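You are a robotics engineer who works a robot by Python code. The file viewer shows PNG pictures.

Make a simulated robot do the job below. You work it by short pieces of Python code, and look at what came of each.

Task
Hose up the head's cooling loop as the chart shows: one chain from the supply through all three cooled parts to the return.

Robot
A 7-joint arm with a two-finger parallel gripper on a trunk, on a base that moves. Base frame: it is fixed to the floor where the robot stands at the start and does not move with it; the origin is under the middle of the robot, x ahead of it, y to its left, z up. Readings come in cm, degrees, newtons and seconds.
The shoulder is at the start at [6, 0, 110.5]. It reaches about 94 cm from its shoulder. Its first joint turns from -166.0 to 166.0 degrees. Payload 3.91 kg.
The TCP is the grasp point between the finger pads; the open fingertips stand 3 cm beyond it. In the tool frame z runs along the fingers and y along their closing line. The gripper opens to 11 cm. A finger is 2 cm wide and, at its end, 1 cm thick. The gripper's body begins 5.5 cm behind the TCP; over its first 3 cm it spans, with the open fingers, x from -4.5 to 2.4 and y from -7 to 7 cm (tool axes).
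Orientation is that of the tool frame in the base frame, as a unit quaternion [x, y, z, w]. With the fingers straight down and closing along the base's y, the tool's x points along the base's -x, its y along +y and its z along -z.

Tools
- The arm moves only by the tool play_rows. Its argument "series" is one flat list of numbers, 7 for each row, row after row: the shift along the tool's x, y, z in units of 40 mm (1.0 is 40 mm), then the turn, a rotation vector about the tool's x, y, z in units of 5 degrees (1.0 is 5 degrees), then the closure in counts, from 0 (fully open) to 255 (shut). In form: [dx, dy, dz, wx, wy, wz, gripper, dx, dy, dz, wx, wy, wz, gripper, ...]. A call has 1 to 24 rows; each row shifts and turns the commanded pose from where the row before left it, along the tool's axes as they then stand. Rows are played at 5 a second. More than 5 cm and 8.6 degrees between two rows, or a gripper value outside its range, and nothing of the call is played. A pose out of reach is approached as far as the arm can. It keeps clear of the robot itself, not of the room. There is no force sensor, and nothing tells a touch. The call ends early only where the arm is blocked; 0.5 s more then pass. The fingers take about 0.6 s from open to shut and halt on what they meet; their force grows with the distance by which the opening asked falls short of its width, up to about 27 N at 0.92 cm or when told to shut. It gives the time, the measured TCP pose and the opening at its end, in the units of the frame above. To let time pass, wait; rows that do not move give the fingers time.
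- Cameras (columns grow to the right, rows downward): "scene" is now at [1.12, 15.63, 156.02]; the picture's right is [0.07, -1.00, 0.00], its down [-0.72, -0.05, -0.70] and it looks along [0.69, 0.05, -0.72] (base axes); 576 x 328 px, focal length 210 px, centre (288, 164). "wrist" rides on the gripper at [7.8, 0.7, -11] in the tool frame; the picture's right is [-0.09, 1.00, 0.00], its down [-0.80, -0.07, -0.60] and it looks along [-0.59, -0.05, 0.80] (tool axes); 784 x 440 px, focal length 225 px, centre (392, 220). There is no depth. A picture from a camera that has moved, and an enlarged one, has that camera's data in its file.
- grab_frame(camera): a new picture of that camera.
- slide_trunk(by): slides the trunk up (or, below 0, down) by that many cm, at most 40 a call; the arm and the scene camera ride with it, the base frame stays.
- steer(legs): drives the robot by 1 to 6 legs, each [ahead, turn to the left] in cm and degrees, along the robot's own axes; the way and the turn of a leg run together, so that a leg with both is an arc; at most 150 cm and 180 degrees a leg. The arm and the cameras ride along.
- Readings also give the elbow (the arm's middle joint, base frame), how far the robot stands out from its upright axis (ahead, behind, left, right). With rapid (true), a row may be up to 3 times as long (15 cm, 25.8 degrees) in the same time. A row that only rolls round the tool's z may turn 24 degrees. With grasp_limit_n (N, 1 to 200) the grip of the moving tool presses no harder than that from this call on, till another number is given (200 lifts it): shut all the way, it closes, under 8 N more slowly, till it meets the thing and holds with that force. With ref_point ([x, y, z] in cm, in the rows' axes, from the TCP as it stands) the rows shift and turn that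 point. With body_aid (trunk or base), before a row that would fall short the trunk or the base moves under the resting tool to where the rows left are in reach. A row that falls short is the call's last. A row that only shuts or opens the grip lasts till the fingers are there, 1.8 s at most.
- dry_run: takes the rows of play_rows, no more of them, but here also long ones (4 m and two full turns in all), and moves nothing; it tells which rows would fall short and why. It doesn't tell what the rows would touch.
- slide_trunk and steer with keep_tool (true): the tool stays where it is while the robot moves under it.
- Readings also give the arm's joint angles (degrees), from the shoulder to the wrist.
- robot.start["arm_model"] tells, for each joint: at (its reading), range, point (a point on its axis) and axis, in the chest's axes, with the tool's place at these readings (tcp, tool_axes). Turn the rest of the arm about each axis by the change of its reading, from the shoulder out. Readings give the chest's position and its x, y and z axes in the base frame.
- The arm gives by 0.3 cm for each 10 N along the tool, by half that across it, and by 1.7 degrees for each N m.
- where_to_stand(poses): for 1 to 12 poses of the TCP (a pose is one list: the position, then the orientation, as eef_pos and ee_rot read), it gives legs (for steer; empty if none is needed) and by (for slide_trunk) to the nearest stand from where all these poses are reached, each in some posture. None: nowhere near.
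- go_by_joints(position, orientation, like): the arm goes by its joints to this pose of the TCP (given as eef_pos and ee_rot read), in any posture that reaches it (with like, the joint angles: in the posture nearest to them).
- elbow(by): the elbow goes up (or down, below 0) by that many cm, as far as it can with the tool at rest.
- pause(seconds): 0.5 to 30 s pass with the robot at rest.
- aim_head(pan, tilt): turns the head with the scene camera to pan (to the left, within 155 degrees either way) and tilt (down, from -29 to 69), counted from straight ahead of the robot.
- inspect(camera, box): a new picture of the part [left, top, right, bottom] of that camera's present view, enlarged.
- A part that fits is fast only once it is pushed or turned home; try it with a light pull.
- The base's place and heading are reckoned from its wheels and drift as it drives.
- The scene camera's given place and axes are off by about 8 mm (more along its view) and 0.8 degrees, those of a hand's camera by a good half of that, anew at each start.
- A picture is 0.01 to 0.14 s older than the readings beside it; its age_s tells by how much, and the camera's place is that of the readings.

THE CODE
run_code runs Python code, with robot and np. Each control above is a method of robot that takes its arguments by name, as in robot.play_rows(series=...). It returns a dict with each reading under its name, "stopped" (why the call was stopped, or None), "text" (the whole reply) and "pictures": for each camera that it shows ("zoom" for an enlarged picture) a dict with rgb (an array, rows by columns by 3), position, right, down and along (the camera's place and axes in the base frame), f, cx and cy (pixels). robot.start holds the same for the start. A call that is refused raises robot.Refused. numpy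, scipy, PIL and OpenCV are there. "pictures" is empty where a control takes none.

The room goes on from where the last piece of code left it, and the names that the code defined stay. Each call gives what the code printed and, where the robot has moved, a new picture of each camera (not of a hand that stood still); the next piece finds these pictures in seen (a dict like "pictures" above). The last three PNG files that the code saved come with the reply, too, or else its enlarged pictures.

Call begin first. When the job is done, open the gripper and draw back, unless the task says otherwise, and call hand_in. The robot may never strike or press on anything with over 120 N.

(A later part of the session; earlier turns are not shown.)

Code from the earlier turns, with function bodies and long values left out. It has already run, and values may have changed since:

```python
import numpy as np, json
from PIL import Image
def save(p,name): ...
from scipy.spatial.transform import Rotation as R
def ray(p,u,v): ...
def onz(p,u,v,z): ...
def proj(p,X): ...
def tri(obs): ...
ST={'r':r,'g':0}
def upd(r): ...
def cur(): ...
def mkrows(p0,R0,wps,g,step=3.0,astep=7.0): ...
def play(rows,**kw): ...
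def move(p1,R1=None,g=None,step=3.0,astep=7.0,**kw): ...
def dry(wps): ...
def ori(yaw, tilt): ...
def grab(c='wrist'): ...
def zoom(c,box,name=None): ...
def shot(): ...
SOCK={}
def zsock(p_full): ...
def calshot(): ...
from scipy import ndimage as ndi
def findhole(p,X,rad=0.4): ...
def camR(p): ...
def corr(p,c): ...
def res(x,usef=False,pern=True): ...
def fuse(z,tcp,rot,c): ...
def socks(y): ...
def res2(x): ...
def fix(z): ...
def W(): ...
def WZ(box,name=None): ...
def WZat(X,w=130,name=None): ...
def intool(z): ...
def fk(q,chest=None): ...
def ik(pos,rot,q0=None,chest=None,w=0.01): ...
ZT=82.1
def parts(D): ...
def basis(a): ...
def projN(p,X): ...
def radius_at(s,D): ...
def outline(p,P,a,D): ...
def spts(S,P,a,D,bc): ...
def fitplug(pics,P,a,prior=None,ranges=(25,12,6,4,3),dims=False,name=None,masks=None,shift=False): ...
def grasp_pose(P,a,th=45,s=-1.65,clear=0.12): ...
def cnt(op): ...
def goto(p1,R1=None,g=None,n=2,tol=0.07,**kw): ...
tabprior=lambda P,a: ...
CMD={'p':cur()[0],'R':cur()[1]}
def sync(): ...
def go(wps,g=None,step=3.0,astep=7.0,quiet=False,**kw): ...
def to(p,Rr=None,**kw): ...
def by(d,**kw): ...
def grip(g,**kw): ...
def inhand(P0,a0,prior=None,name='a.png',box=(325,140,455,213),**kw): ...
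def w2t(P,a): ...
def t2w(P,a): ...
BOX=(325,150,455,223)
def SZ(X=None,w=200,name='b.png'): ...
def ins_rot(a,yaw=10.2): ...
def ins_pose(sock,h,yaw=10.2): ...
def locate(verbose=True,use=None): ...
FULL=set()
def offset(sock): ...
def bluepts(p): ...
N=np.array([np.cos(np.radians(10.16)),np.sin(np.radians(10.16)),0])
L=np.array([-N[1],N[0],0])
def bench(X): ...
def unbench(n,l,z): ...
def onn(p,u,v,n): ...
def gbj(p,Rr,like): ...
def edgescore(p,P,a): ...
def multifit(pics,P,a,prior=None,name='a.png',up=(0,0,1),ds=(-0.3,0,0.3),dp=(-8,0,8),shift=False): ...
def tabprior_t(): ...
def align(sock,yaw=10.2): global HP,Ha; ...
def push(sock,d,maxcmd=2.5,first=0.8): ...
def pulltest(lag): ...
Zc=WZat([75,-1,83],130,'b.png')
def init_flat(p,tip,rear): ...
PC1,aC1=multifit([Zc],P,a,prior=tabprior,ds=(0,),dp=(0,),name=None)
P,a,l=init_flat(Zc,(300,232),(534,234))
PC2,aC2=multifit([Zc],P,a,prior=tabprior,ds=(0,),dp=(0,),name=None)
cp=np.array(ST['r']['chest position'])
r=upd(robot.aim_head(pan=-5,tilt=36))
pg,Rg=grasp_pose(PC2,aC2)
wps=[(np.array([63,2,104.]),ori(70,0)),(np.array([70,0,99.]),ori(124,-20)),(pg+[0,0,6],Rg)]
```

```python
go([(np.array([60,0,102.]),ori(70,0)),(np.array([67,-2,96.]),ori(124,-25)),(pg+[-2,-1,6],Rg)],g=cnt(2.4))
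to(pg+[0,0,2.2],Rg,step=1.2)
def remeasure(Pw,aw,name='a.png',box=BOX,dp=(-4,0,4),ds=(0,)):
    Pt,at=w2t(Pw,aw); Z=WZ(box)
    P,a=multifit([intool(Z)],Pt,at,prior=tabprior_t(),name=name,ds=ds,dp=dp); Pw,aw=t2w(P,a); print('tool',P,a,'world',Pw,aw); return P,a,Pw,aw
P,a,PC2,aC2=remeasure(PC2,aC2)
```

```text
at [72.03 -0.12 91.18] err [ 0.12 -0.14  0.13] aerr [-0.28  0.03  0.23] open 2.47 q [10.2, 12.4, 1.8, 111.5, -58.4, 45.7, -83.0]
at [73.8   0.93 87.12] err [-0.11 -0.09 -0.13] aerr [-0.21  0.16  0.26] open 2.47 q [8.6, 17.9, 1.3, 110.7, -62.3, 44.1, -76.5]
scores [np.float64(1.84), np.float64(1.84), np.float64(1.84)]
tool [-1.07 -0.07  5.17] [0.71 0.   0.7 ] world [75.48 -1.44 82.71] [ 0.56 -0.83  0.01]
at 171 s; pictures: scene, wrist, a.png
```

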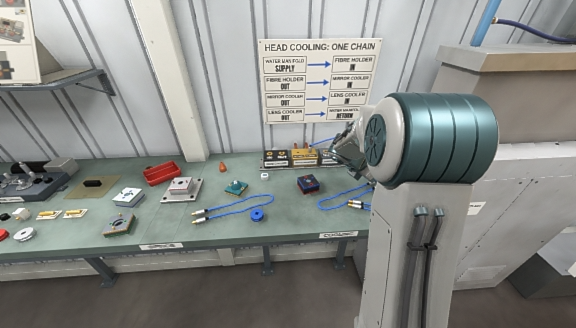

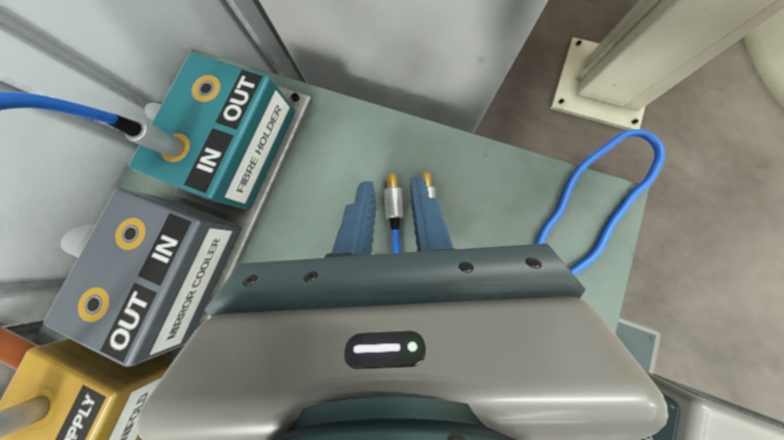

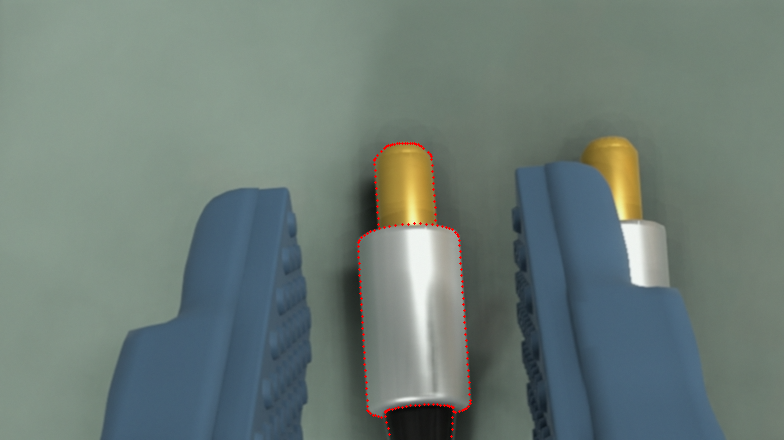

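```python
grip(cnt(2.05))
def shift_to(P,target,**kw):
    d=cur()[1].apply(np.array(P)-np.array(target)); print('shift',d); return d
d=shift_to(P,[0.55,0.15,3.8])
by([d[0],d[1],-0.4],step=0.5); by([0,0,d[2]+0.4],step=0.4)
P,a,PC2,aC2=remeasure(PC2,aC2)
```

```text
opening 2.06
shift [ 0.08  0.27 -2.12]
at [73.93  0.99 86.79] err [-0.05 -0.3  -0.06] aerr [-0.33 -0.06  0.25] open 2.06 q [8.2, 18.3, 1.3, 110.8, -62.7, 44.1, -75.7]
at [73.84  1.07 85.17] err [-0.14 -0.22  0.04] aerr [-0.21  0.16  0.26] open 2.06 q [7.7, 19.7, 0.7, 111.9, -64.9, 42.8, -72.5]
scores [np.float64(1.88), np.float64(1.88), np.float64(1.88)]
tool [0.48 0.11 3.84] [0.71 0.   0.71] world [75.47 -1.53 82.8 ] [ 0.56 -0.83  0.  ]
at 173 s; pictures: scene, wrist, a.png
```

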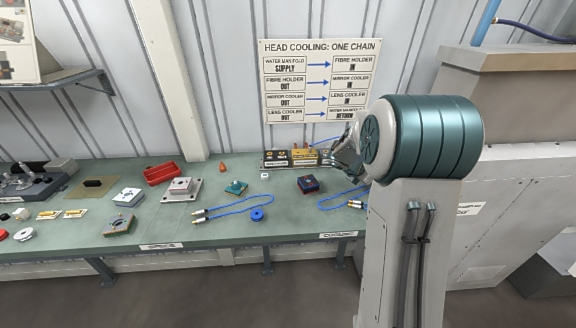

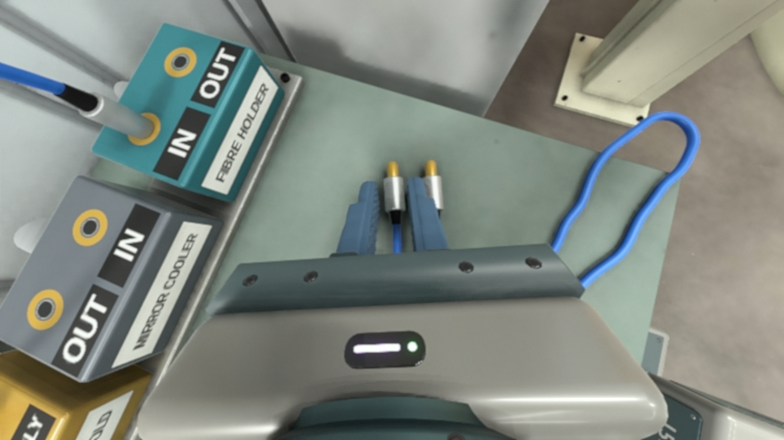

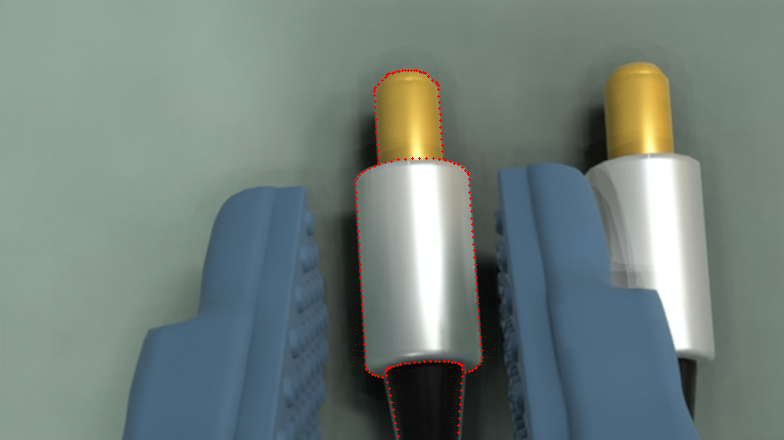

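```python
by([0,0,-0.1],quiet=True)
grip(255)
by([0,0,3],step=1.0)
Z=WZ(BOX); HP,Ha=multifit([intool(Z)],[0.54,0.01,3.78],[0.71,0,0.7],name='a.png',ds=(0,),dp=(-4,0,4)); print(HP,Ha,ST['r']['opening'])
to([71,-1,92],ori(115,-15),step=1.5,astep=5)
SZ([72,8,88],170,'b.png')
to([71,0,93],ori(75,15),step=1.5,astep=5)
SZ([72,8,88],170,'c.png')
```

```text
opening 1.24
at [73.79  1.13 88.17] err [-0.19 -0.16  0.14] aerr [-0.12  0.11  0.3 ] open 1.24 q [8.5, 17.4, 1.6, 110.0, -61.2, 44.9, -77.9]
scores [np.float64(1.76), np.float64(1.76), np.float64(1.76)]
[0.55 0.04 3.87] [0.72 0.01 0.7 ] 1.24
at [70.9  -1.03 91.99] err [-0.1  -0.03 -0.01] aerr [-0.26  0.06  0.29] open 1.24 q [25.2, 16.4, 8.2, 94.9, -17.4, 61.9, -114.6]
at [70.85 -0.18 93.05] err [-0.15 -0.18  0.05] aerr [ 0.08  0.01 -0.08] open 1.24 q [33.6, 20.2, 6.7, 87.8, 13.4, 73.0, -95.5]
at 181 s; pictures: scene, wrist, a.png, b.png, c.png
```

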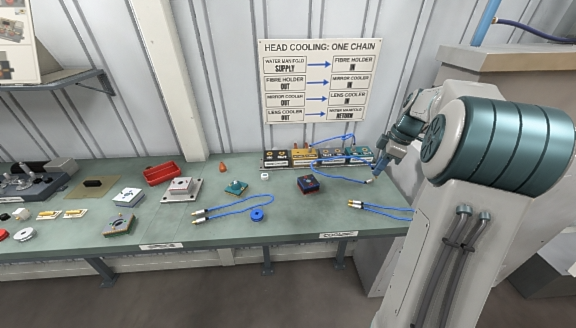

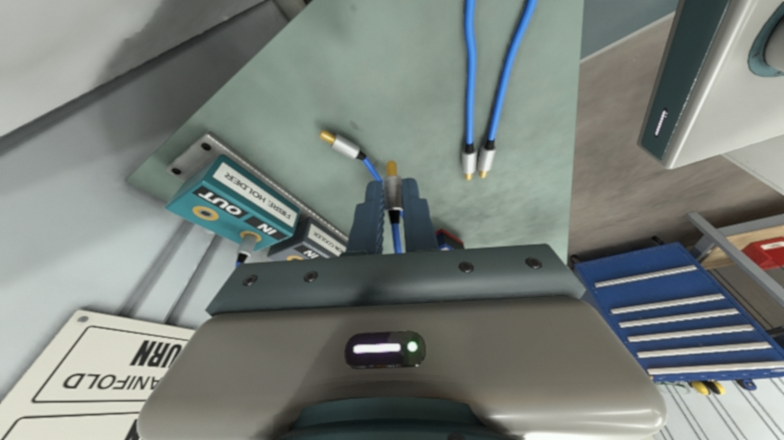

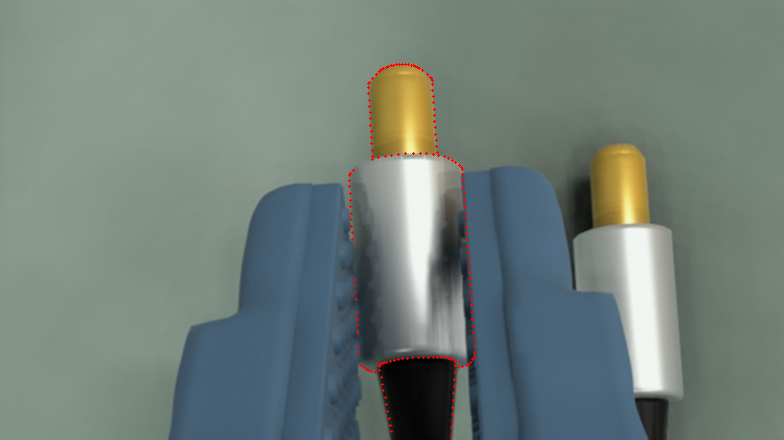

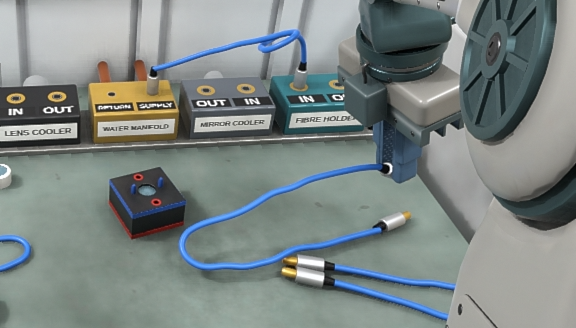

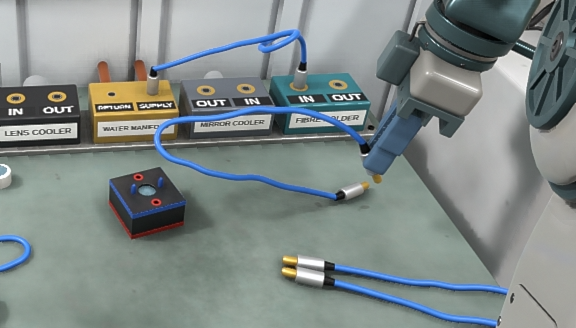

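```python
p,Ri=ins_pose('Min',2.5,yaw=20); print(p)
to([72,3,93.5],ori(45,35),step=1.5,astep=5)
SZ([78,8,92],170,'a.png')
to(p-N*9,Ri,step=1.5,astep=5)
SZ([78,8,92],170,'b.png')
```

```text
[86.08  9.82 93.94]
at [71.87  3.   93.42] err [-0.13  0.   -0.08] aerr [-0.11  0.16  0.13] open 1.24 q [36.8, 13.1, 7.0, 102.1, 37.1, 54.7, -83.6]
at [77.1   8.06 93.77] err [-0.12 -0.18 -0.17] aerr [-0.3  -0.08 -0.15] open 1.24 q [28.5, 10.7, 9.4, 109.2, 46.7, 25.6, -66.0]
at 186 s; pictures: scene, wrist, a.png, b.png
```

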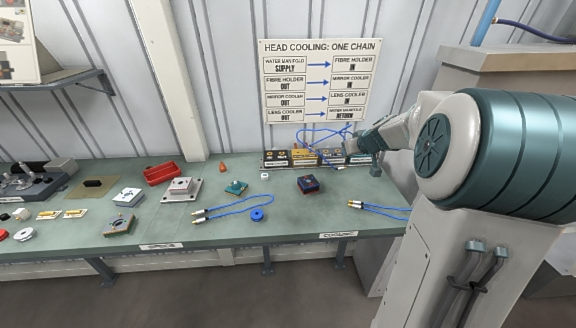

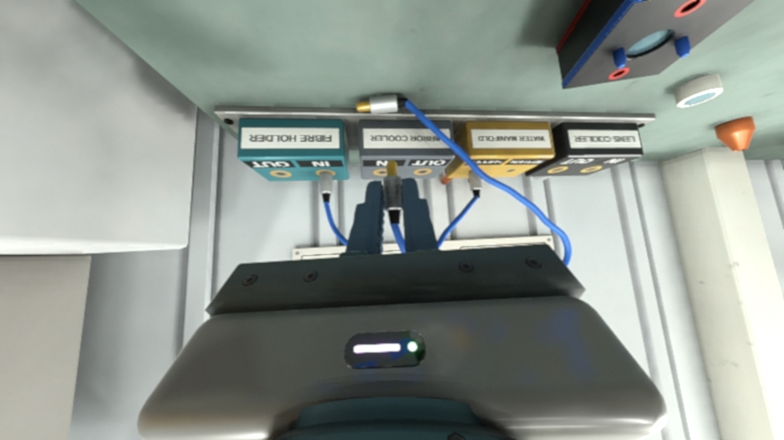

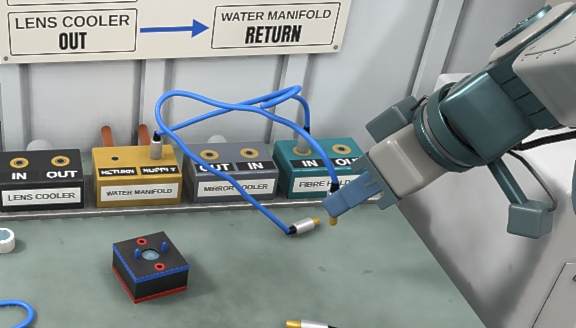

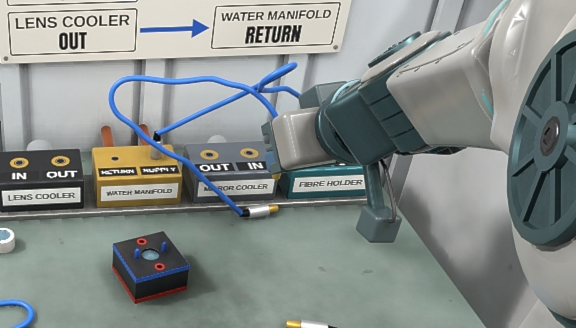

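```python
def align(sock,yaw=10.2,h0=2.5):
    global HP,Ha
    p,Ri=ins_pose(sock,h0,yaw); to(p,Ri,step=1.2,astep=5)
    Z=WZ(BOX); P,a=multifit([intool(Z)],HP,Ha,name='a.png',ds=(0,),dp=(-4,0,4)); print('inhand',P,a,'before',HP,Ha)
    HP=0.5*(HP+P); HP[1]=P[1]; Ha=0.5*(Ha+a); Ha[1]=a[1]; Ha/=np.linalg.norm(Ha)
    p,Ri=ins_pose(sock,1.4,yaw); to(p,Ri,step=1.0)
    d,ax=offset(sock); bias=-0.03*R.from_euler('z',yaw,degrees=True).apply([1,0,0])
    by([bias[0]-d[0],bias[1]-d[1],0.35-d[2]],step=0.4)
    d,ax=offset(sock)
    if np.hypot(d[0]-bias[0],d[1]-bias[1])>0.07:
        by([bias[0]-d[0],bias[1]-d[1],0],quiet=True); d,ax=offset(sock)
    WZ([325,135,455,208],'b.png')
    return d
d=align('Min',yaw=20)
SZ([80,12,92],150,'c.png')
```

```text
at [86.    9.82 93.82] err [-0.08 -0.   -0.12] aerr [-0.23 -0.11  0.02] open 1.24 q [20.6, 22.8, 5.1, 91.7, 36.4, 27.5, -53.1]
scores [np.float64(1.74), np.float64(1.74), np.float64(1.73)]
inhand [0.56 0.04 3.86] [0.73 0.01 0.69] before [0.55 0.04 3.87] [0.72 0.01 0.7 ]
at [86.02  9.7  92.62] err [-0.05 -0.14 -0.21] aerr [0.07 0.36 0.01] open 1.24 q [21.6, 23.3, 6.2, 92.9, 37.6, 26.0, -54.9]
holes ['Fout', 'Min', 'Mout'] dx [-0.04  0.04  0.16  0.02 -0.01  0.01] res 0.1124339294772767
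tip-socket [-0.12 -0.1   1.34] axis [-0.35  0.09]
at [86.12  9.85 91.89] err [-0.04 -0.08  0.05] aerr [0.07 0.36 0.01] open 1.24 q [22.0, 24.0, 7.0, 93.5, 38.5, 24.7, -56.0]
holes ['Fout', 'Min', 'Mout'] dx [ 0.03  0.07 -0.04 -0.   -0.01 -0.04] res 0.1944443246546257
tip-socket [0.05 0.08 0.41] axis [-0.35  0.07]
holes ['Fout', 'Min', 'Mout'] dx [ 0.04  0.04  0.01 -0.01 -0.02 -0.03] res 0.14330524476082473
tip-socket [-0.03 -0.03  0.38] axis [-0.34  0.07]
at 191 s; pictures: scene, wrist, a.png, b.png, c.png
```

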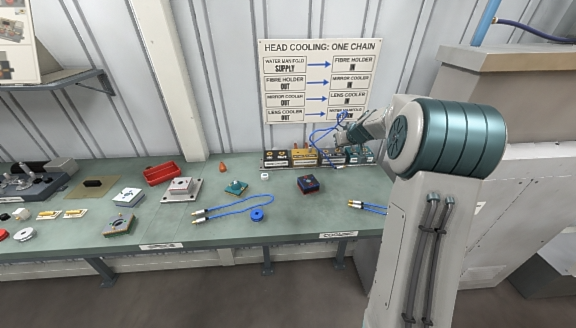

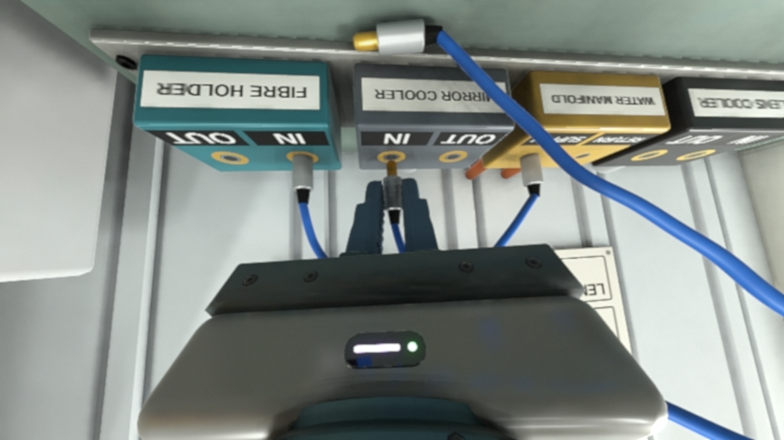

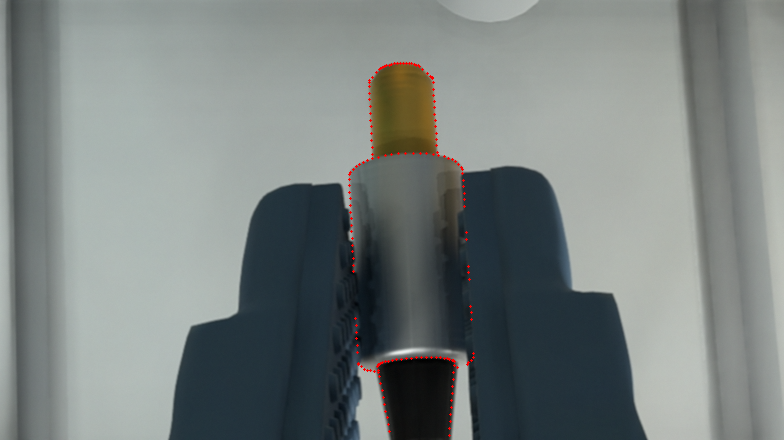

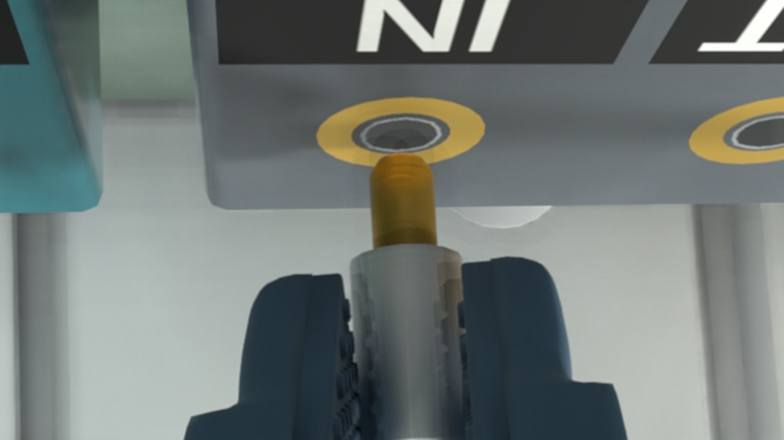

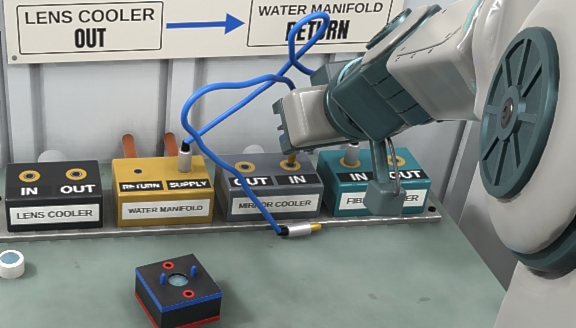

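```python
d,lag=push('Min',d)
```

```text
cmd -0.42 depth [-0.05 -0.01 -0.31] lag 0.11 open 1.24
cmd -0.70 depth [-0.07 -0.02 -0.54] lag 0.16 open 1.24
cmd -0.98 depth [ 0.    0.02 -0.7 ] lag 0.28 open 1.24
cmd -1.26 depth [-0.06 -0.02 -0.78] lag 0.48 open 1.24
cmd -1.54 depth [-0.06 -0.04 -0.85] lag 0.69 open 1.24
cmd -1.82 depth [ 0.   -0.12 -1.27] lag 0.55 open 1.21
at 196 s; pictures: scene, wrist, a.png
```

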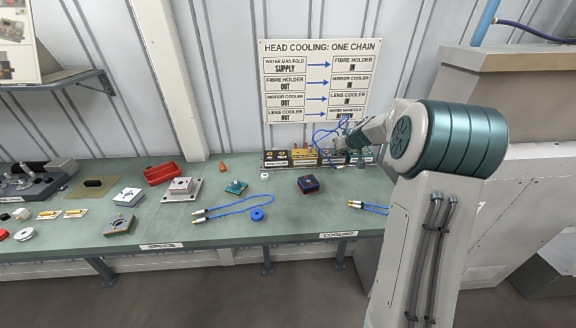

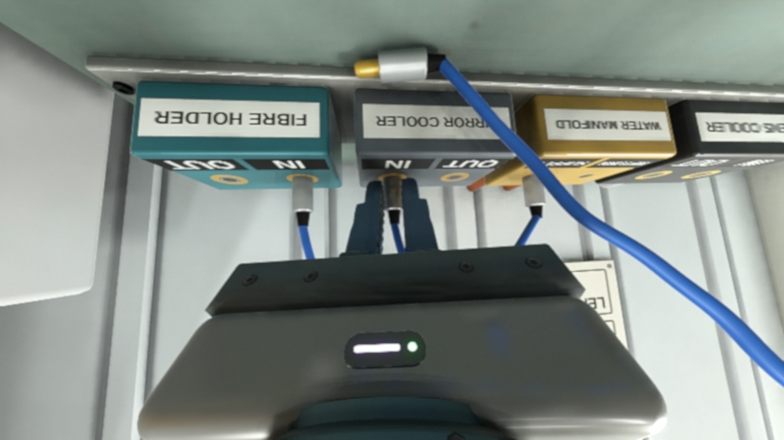

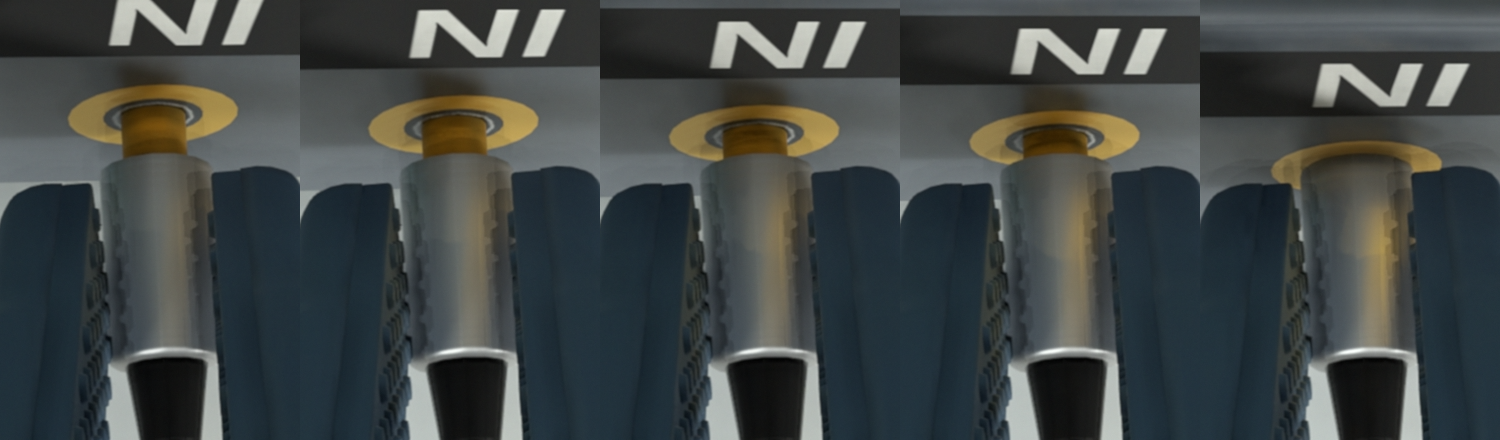

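```python
pulltest(lag)
grip(cnt(2.6)); FULL.add('Min')
by(CMD['R'].apply([0,0,-3]),step=1.0)
by(-N*5+[0,-1,1],step=1.5)
Za=WZat([82.5,9,83],130)
SZ([80,12,92],150,'b.png')
to([70,0,95],ori(40,35),step=1.5)
Zb=WZat([82.5,9,83],130)
SZ([80,12,92],150,'b.png')
Image.fromarray(np.vstack([Za['rgb'],Zb['rgb']])).save('c.png')
```

```text
at [86.07  9.85 90.06] err [-0.    0.01 -0.43] aerr [-0.37  0.43 -0.17] open 1.21 q [22.9, 24.9, 8.3, 95.0, 39.4, 22.6, -58.0]
opening 2.63
at [83.95  9.17 92.11] err [-0.08  0.04 -0.15] aerr [-0.3  -0.18 -0.07] open 2.63 q [24.8, 20.9, 9.0, 97.9, 40.1, 23.8, -59.0]
at [79.12  7.29 93.29] err [0.01 0.04 0.03] aerr [-0.3  -0.18 -0.07] open 2.63 q [30.9, 14.0, 11.8, 106.0, 45.3, 24.9, -66.0]
at [69.86  0.04 95.  ] err [-0.14  0.04  0.  ] aerr [-0.03 -0.18 -0.06] open 2.63 q [41.6, 10.0, 7.6, 103.8, 37.2, 55.1, -82.2]
at 203 s; pictures: scene, wrist, a.png, b.png, c.png
```

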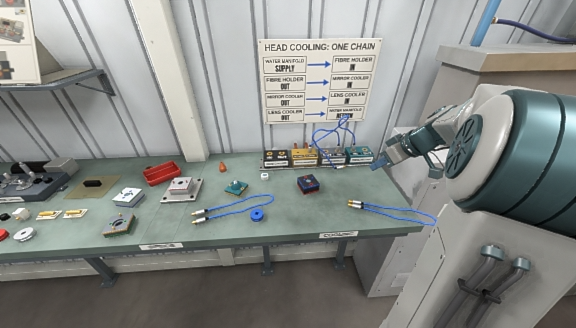

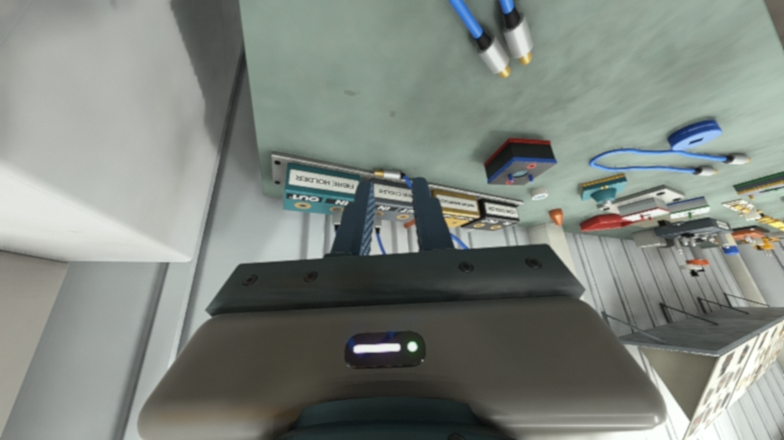

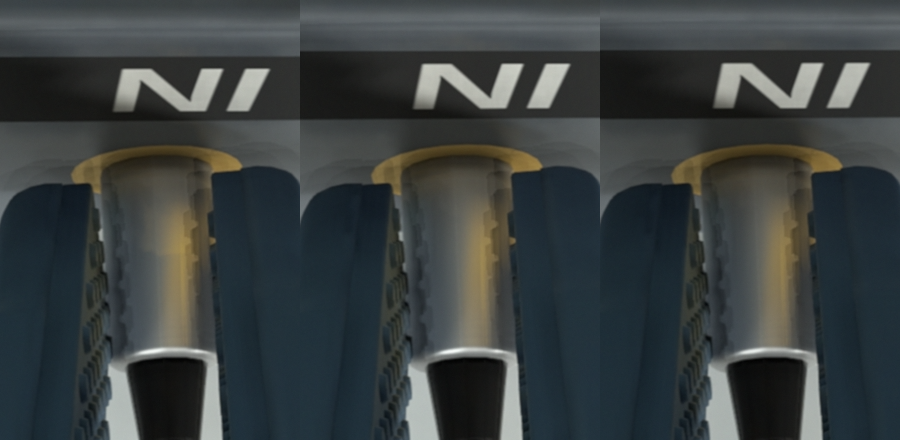

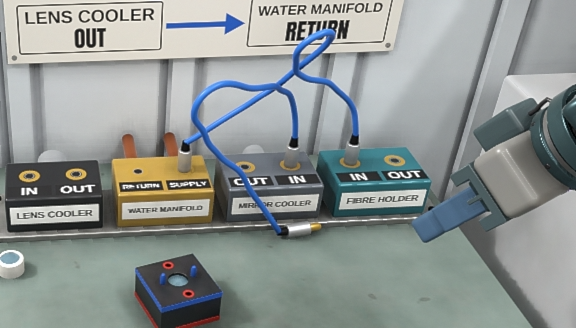

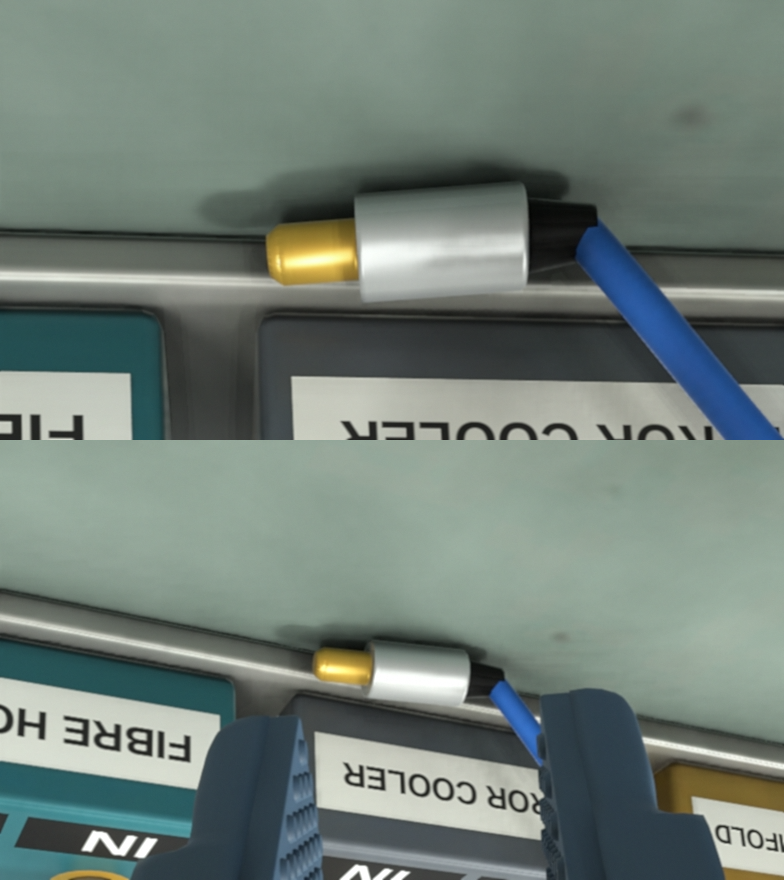

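```python
P,a,l=init_flat(Za,(268,254),(592,232)); print(P,a,l)
PC1,aC1=multifit([Za,Zb],P,a,prior=tabprior,ds=(0,),dp=(0,),name='a.png',shift=True); print(PC1,aC1,bench(PC1),bench(PC1-2.4*aC1),bench(PC1+1.25*aC1))
Wb=W(); 
```

```text
[83.28  8.64 82.82] [ 0.32 -0.95  0.  ] 4.6370655575638455
scores [np.float64(1.66)]
[83.25  8.67 82.86] [ 0.31 -0.95  0.02] [-5.35 10.09 82.86] [-5.67 12.47 82.81] [-5.19  8.86 82.88]
at 203 s; pictures: a.png
```

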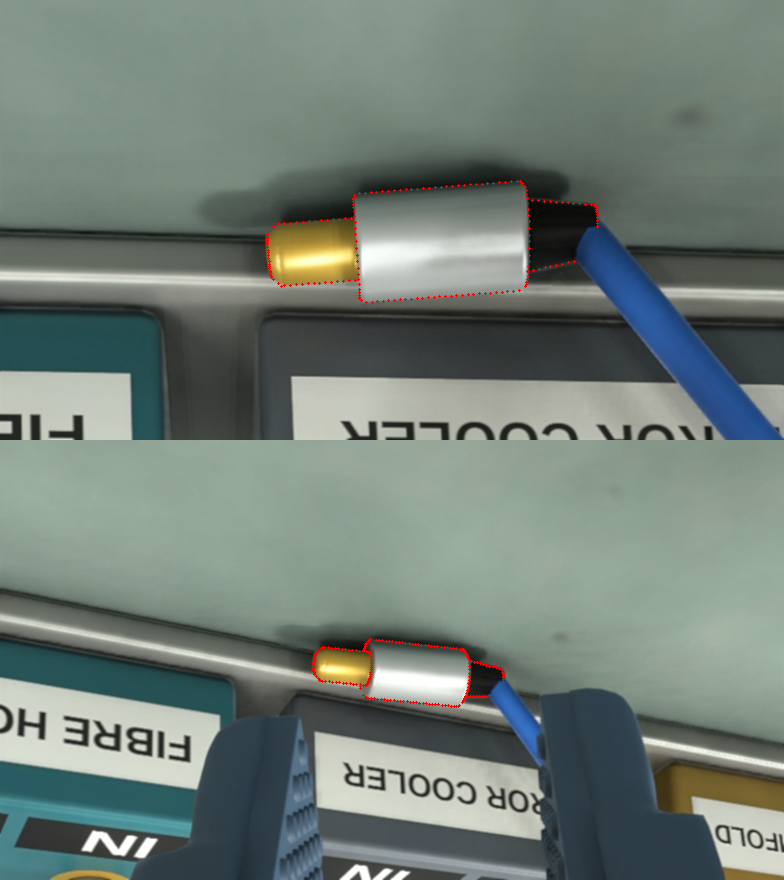

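```python
def epi(pa,uv,pb,rng=(8,40)):
    m=bluepts(pb); dt=ndi.distance_transform_edt(m)
    o,d=ray(pa,*uv); ts=np.arange(*rng,0.02); X=o+ts[:,None]*d; q=projN(pb,X); H,Wd=m.shape
    ok=(q[:,0]>0)&(q[:,0]<Wd-1)&(q[:,1]>0)&(q[:,1]<H-1)
    v=np.where(ok,dt[np.clip(q[:,1].astype(int),0,H-1),np.clip(q[:,0].astype(int),0,Wd-1)],0)
    lab,n=ndi.label(v>0); return [X[lab==i].mean(0) for i in range(1,n+1)]
for uv in [(610,260),(660,320),(700,372),(740,425)]:
    print(uv,[bench(x) for x in epi(Za,uv,Zb)])
to([72,8,93],ori(10,35),step=1.5)
Wc=W(); Zc=WZat([82,14,85],130,'a.png')
for uv in [(610,260),(660,320),(700,372),(740,425)]:
    print(uv,[bench(x) for x in epi(Za,uv,Zc)])
print(bench(PC1-3.4*aC1))
```

```text
(610, 260) [array([-6.12, 13.55, 83.45])]
(660, 320) [array([-5.26, 14.53, 83.78])]
(700, 372) []
(740, 425) []
at [71.9   8.02 93.15] err [-0.1   0.02  0.15] aerr [-0.24  0.04 -0.09] open 2.63 q [24.8, 5.2, 8.5, 113.1, 16.6, 28.8, -28.0]
(610, 260) [array([-6.3 , 13.49, 83.57])]
(660, 320) [array([-6.31, 14.14, 84.46])]
(700, 372) []
(740, 425) [array([-5.79, 15.38, 85.7 ])]
[-5.81 13.46 82.79]
at 204 s; pictures: scene, wrist, a.png
```

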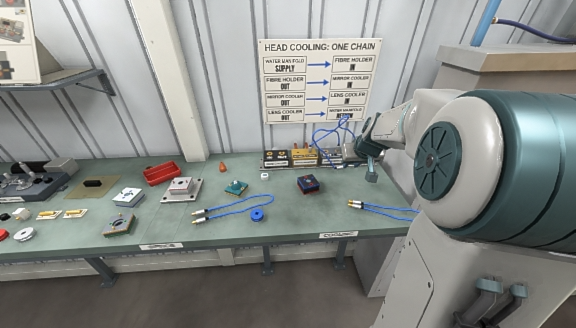

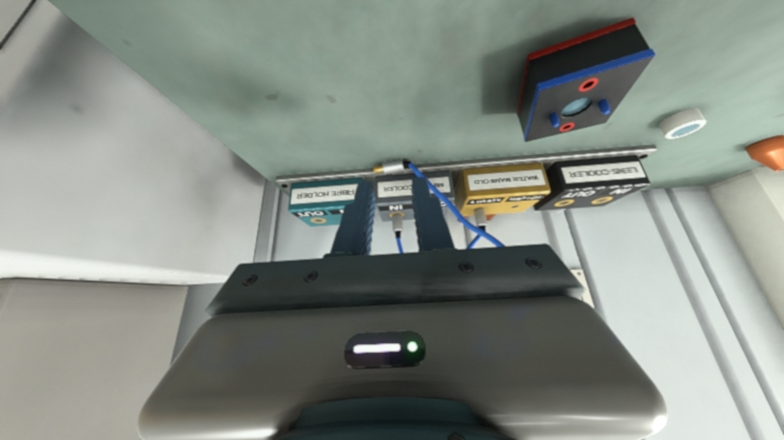

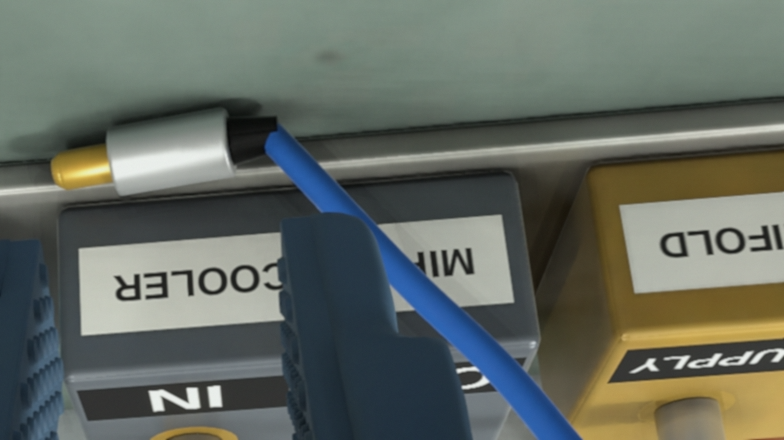

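```python
Ss=SZ([82,16,88],96,'a.png')
print('pred relief end',proj(Ss,PC1-3.4*aC1),'tip',proj(Ss,PC1+1.25*aC1),'Mout',proj(Ss,SOCK['Mout']),'Ret',proj(Ss,SOCK['Ret']))
m=bluepts(Za); dt=ndi.distance_transform_edt(m)
for v in [265,300,340,380,410]:
    u=dt[v].argmax(); print(v,u,dt[v].max())
print((PC1-3.4*aC1-Za['position'])@Za['along'],Za['f'])
```

```text
pred relief end [343.71 233.21] tip [409.44 223.41] Mout [294.18 132.64] Ret [130.43 139.39]
265 606 12.649110640673518
300 634 17.804493814764857
340 670 19.72308292331602
380 706 20.615528128088304
410 730 20.808652046684813
19.38759632195525 1358.6
at 204 s; pictures: a.png
```

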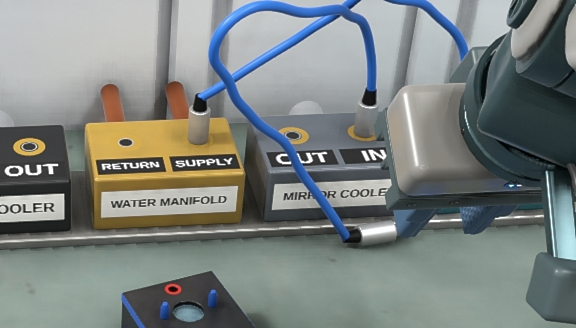

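```python
Sc=dict(Ss); Sc['cx']-=1; Sc['cy']+=3
for uv in [(335,222),(322,203),(310,186),(298,169),(280,143),(245,110),(222,65)]:
    print(uv,[bench(x) for x in epi(Sc,uv,Zc,rng=(60,95))],[bench(x) for x in epi(Sc,uv,Za,rng=(60,95))],[bench(x) for x in epi(Sc,uv,Wc,rng=(60,95))])
```

```text
(335, 222) [array([-5.49, 14.02, 83.76])] [array([-5.77, 14.12, 83.97])] [array([-6.65, 14.42, 84.63]), array([-5.6 , 14.06, 83.84])]
(322, 203) [array([-6.25, 15.34, 85.9 ])] [array([-6.01, 15.26, 85.73])] [array([-6.29, 15.35, 85.93])]
(310, 186) [array([-7.03, 16.53, 87.83]), array([-5.9 , 16.17, 87.04])] [] [array([-7.25, 16.6 , 87.99]), array([-6.07, 16.23, 87.16]), array([-4.75, 15.8 , 86.23])]
(298, 169) [array([-7.37, 17.54, 89.39]), array([-7.27, 17.51, 89.33]), array([-6.19, 17.19, 88.59]), array([-5.22, 16.89, 87.93])] [] [array([-7.25, 17.51, 89.31]), array([-6.21, 17.19, 88.61]), array([-5.21, 16.89, 87.92])]
(280, 143) [] [] [array([-7.21, 18.83, 91.26]), array([-6.89, 18.74, 91.05]), array([-5.89, 18.46, 90.4 ]), array([-4.85, 18.16, 89.72])]
(245, 110) [] [] [array([-6.88, 21.12, 93.51]), array([-6.52, 21.03, 93.29]), array([-6.24, 20.96, 93.12]), array([-4.19, 20.46, 91.86])]
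(222, 65) [] [] [array([ 1.44, 20.91, 91.96])]
at 204 s; pictures: none, as the robot has not moved
```

```python
Hg=unbench(-6.15,15.0,85.3)
Rg=ori(10,35)*R.from_euler('z',0,degrees=True)
h=-0.08*N+0.54*L+np.array([0,0,0.84]); zt=Rg.apply([0,0,1]); y=np.cross(zt,h); y/=np.linalg.norm(y); y*=np.sign(y@L)
ang=np.degrees(np.arctan2(np.cross(Rg.apply([0,1,0]),y)@zt,Rg.apply([0,1,0])@y)); print(ang)
Rg=Rg*R.from_euler('z',ang*0.5,degrees=True)
pg=Hg-Rg.apply([0,0,2.3])
for c in [(1,2.7,3),(-1,2.7,3),(1,-2.7,3),(-1,-2.7,3)]: print(bench(pg+Rg.apply(c)))
print('cam',bench(pg+Rg.apply([9.3,0.7,-12.5])))
to(pg-N*5+[0,0,3],Rg,g=cnt(3.3),step=1.5)
to(pg-N*1.5+[0,0,1.0],Rg,step=1.0)
WZ([300,140,480,241],'a.png'); SZ([82,16,88],96,'b.png')
```

```text
-52.443020098231656
[-7.46 16.98 83.53]
[-5.98 17.86 84.56]
[-5.51 12.13 84.9 ]
[-4.04 13.01 85.93]
cam [-21.74  11.56  92.46]
at [75.42 12.28 90.14] err [ 0.04  0.04 -0.04] aerr [ 0.    0.06 -0.3 ] open 3.35 q [21.2, 11.6, 11.8, 110.2, 7.3, 24.2, -41.3]
at [78.84 12.98 88.15] err [ 0.01  0.12 -0.03] aerr [ 0.11  0.13 -0.3 ] open 3.35 q [18.7, 17.7, 10.5, 105.3, 4.8, 22.8, -38.7]
at 207 s; pictures: scene, wrist, a.png, b.png
```

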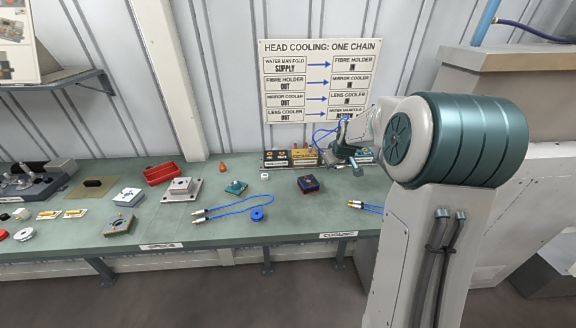

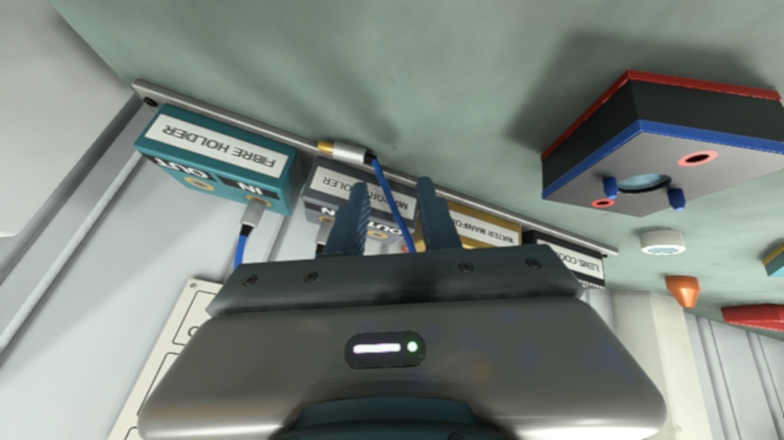

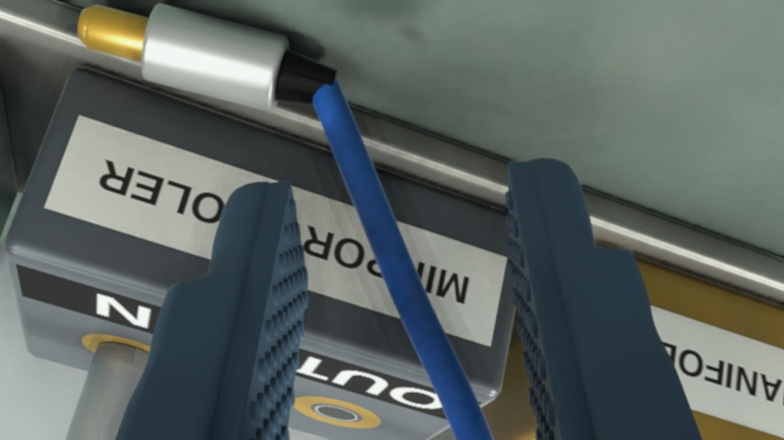

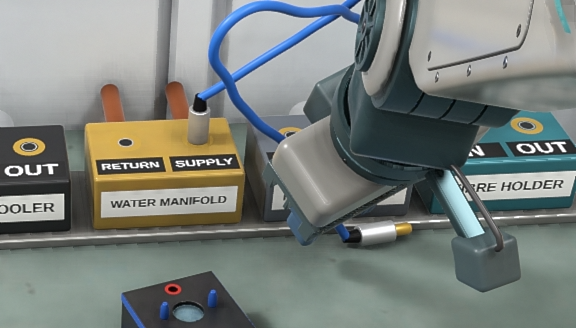

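```python
grip(cnt(2.5))
to(pg-N*0.15,Rg,step=0.5)
grip(255,grasp_limit_n=8)
WZ([300,140,480,241],'a.png')
by(-N*4+[0,0,0.5],step=1.0)
WZ([270,120,510,255],'b.png'); SZ([80,12,90],130,'c.png')
```

```text
opening 2.51
at [80.33 13.1  87.14] err [ 0.17 -0.   -0.04] aerr [ 0.11  0.13 -0.3 ] open 2.51 q [18.0, 20.2, 10.0, 103.3, 4.1, 22.3, -38.1]
opening 0.53
at [76.16 12.48 87.6 ] err [-0.06  0.09 -0.08] aerr [ 0.08  0.23 -0.3 ] open 0.53 q [21.1, 14.6, 12.1, 110.9, 6.7, 20.6, -41.0]
at 213 s; pictures: scene, wrist, a.png, b.png, c.png
```

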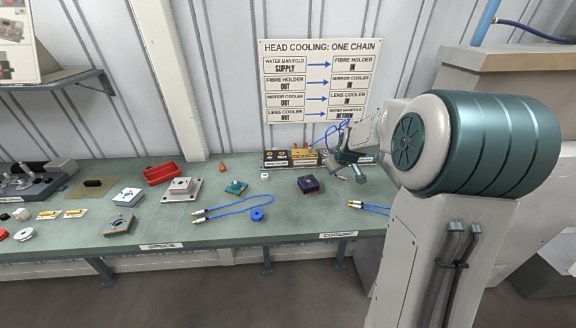

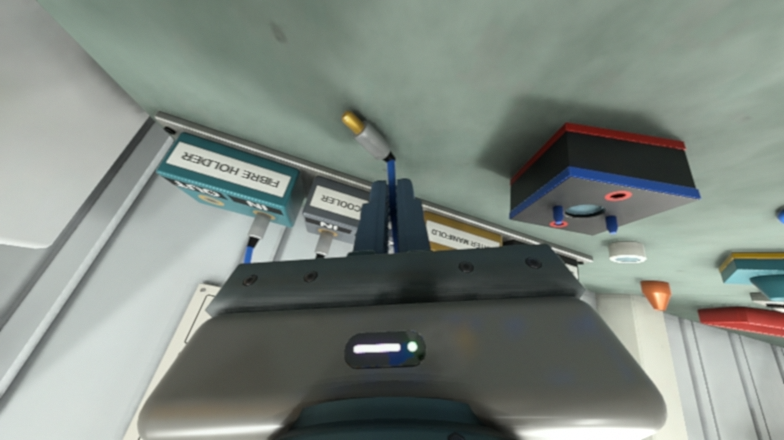

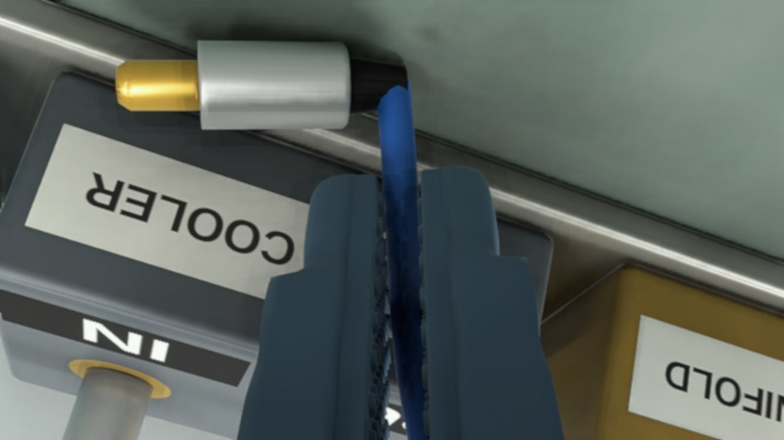

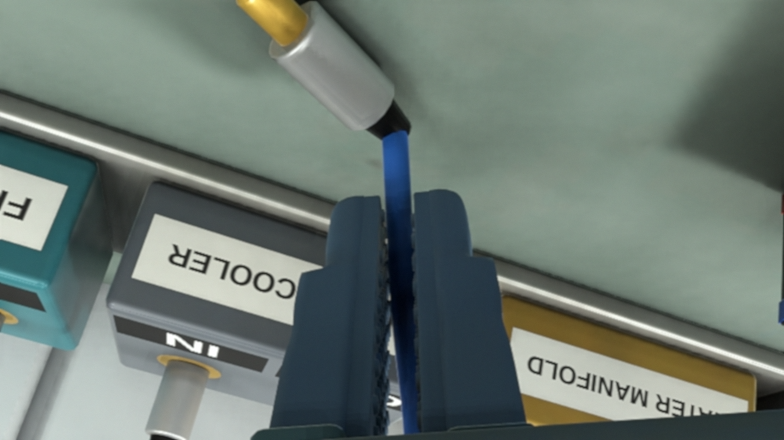

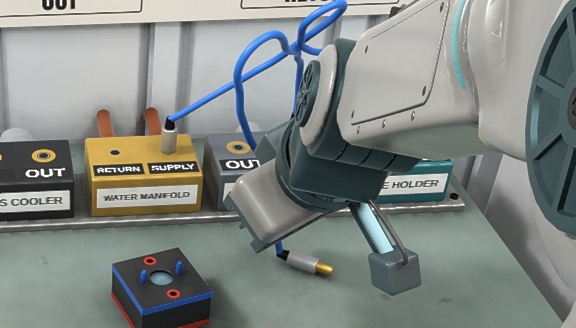

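```python
def at_pt(X,Rr,tp=(0,0,2.5)): return np.array(X)-Rr.apply(tp)
R1=ori(45,0); R2=ori(65,-25)
go([(at_pt(unbench(-12,11,87),R1),R1)],step=1.0,astep=4)
SZ([78,8,90],150,'a.png')
go([(at_pt(unbench(-14,8,85.5),R2),R2)],step=1.0,astep=4)
WZ([270,100,510,235],'b.png'); SZ([78,8,90],150,'c.png')
```

```text
at [76.51  8.18 89.52] err [-0.04 -0.21  0.02] aerr [ 0.04 -0.11 -0.08] open 0.53 q [18.4, 28.4, 8.3, 79.8, -4.3, 72.0, -43.9]
at [75.49  6.08 87.87] err [-0.07  0.04  0.1 ] aerr [-0.27 -0.07  0.27] open 0.53 q [10.6, 34.0, 5.4, 76.5, -25.0, 83.5, -54.1]
at 218 s; pictures: scene, wrist, a.png, b.png, c.png
```

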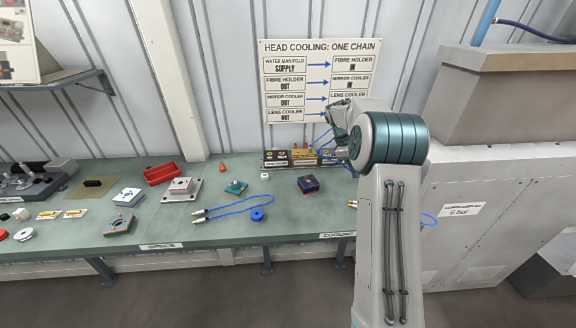

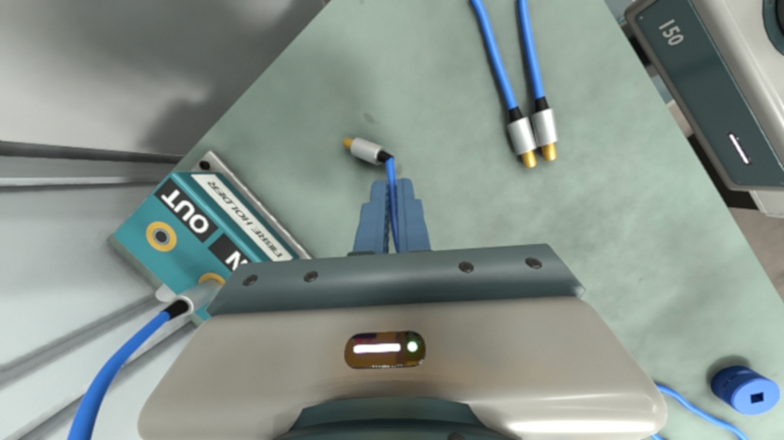

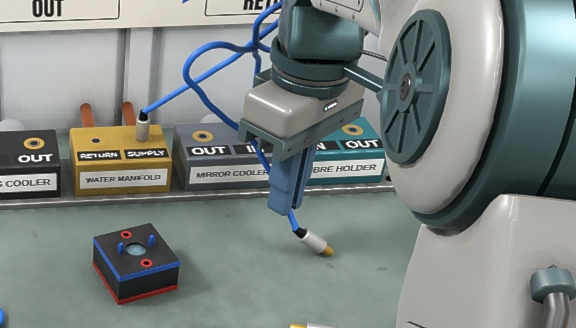

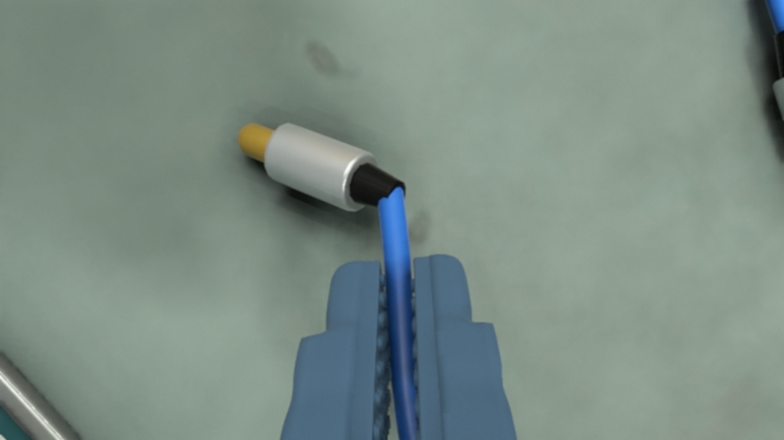

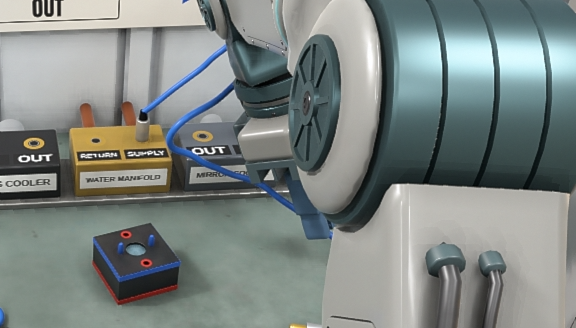

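```python
by(-N*1.0+L*0.8+[0,0,-1.3],step=0.5)
WZ([270,100,510,235],'a.png')
grip(cnt(3.0),grasp_limit_n=200); upd(robot.pause(seconds=0.6))
WZ([270,100,510,235],'b.png')
```

```text
at [74.56  6.72 86.43] err [ 0.13  0.07 -0.04] aerr [-0.1  -0.02 -0.08] open 0.53 q [10.2, 33.0, 5.5, 80.5, -24.8, 81.0, -52.3]
opening 3.06
at 220 s; pictures: scene, wrist, a.png, b.png
```

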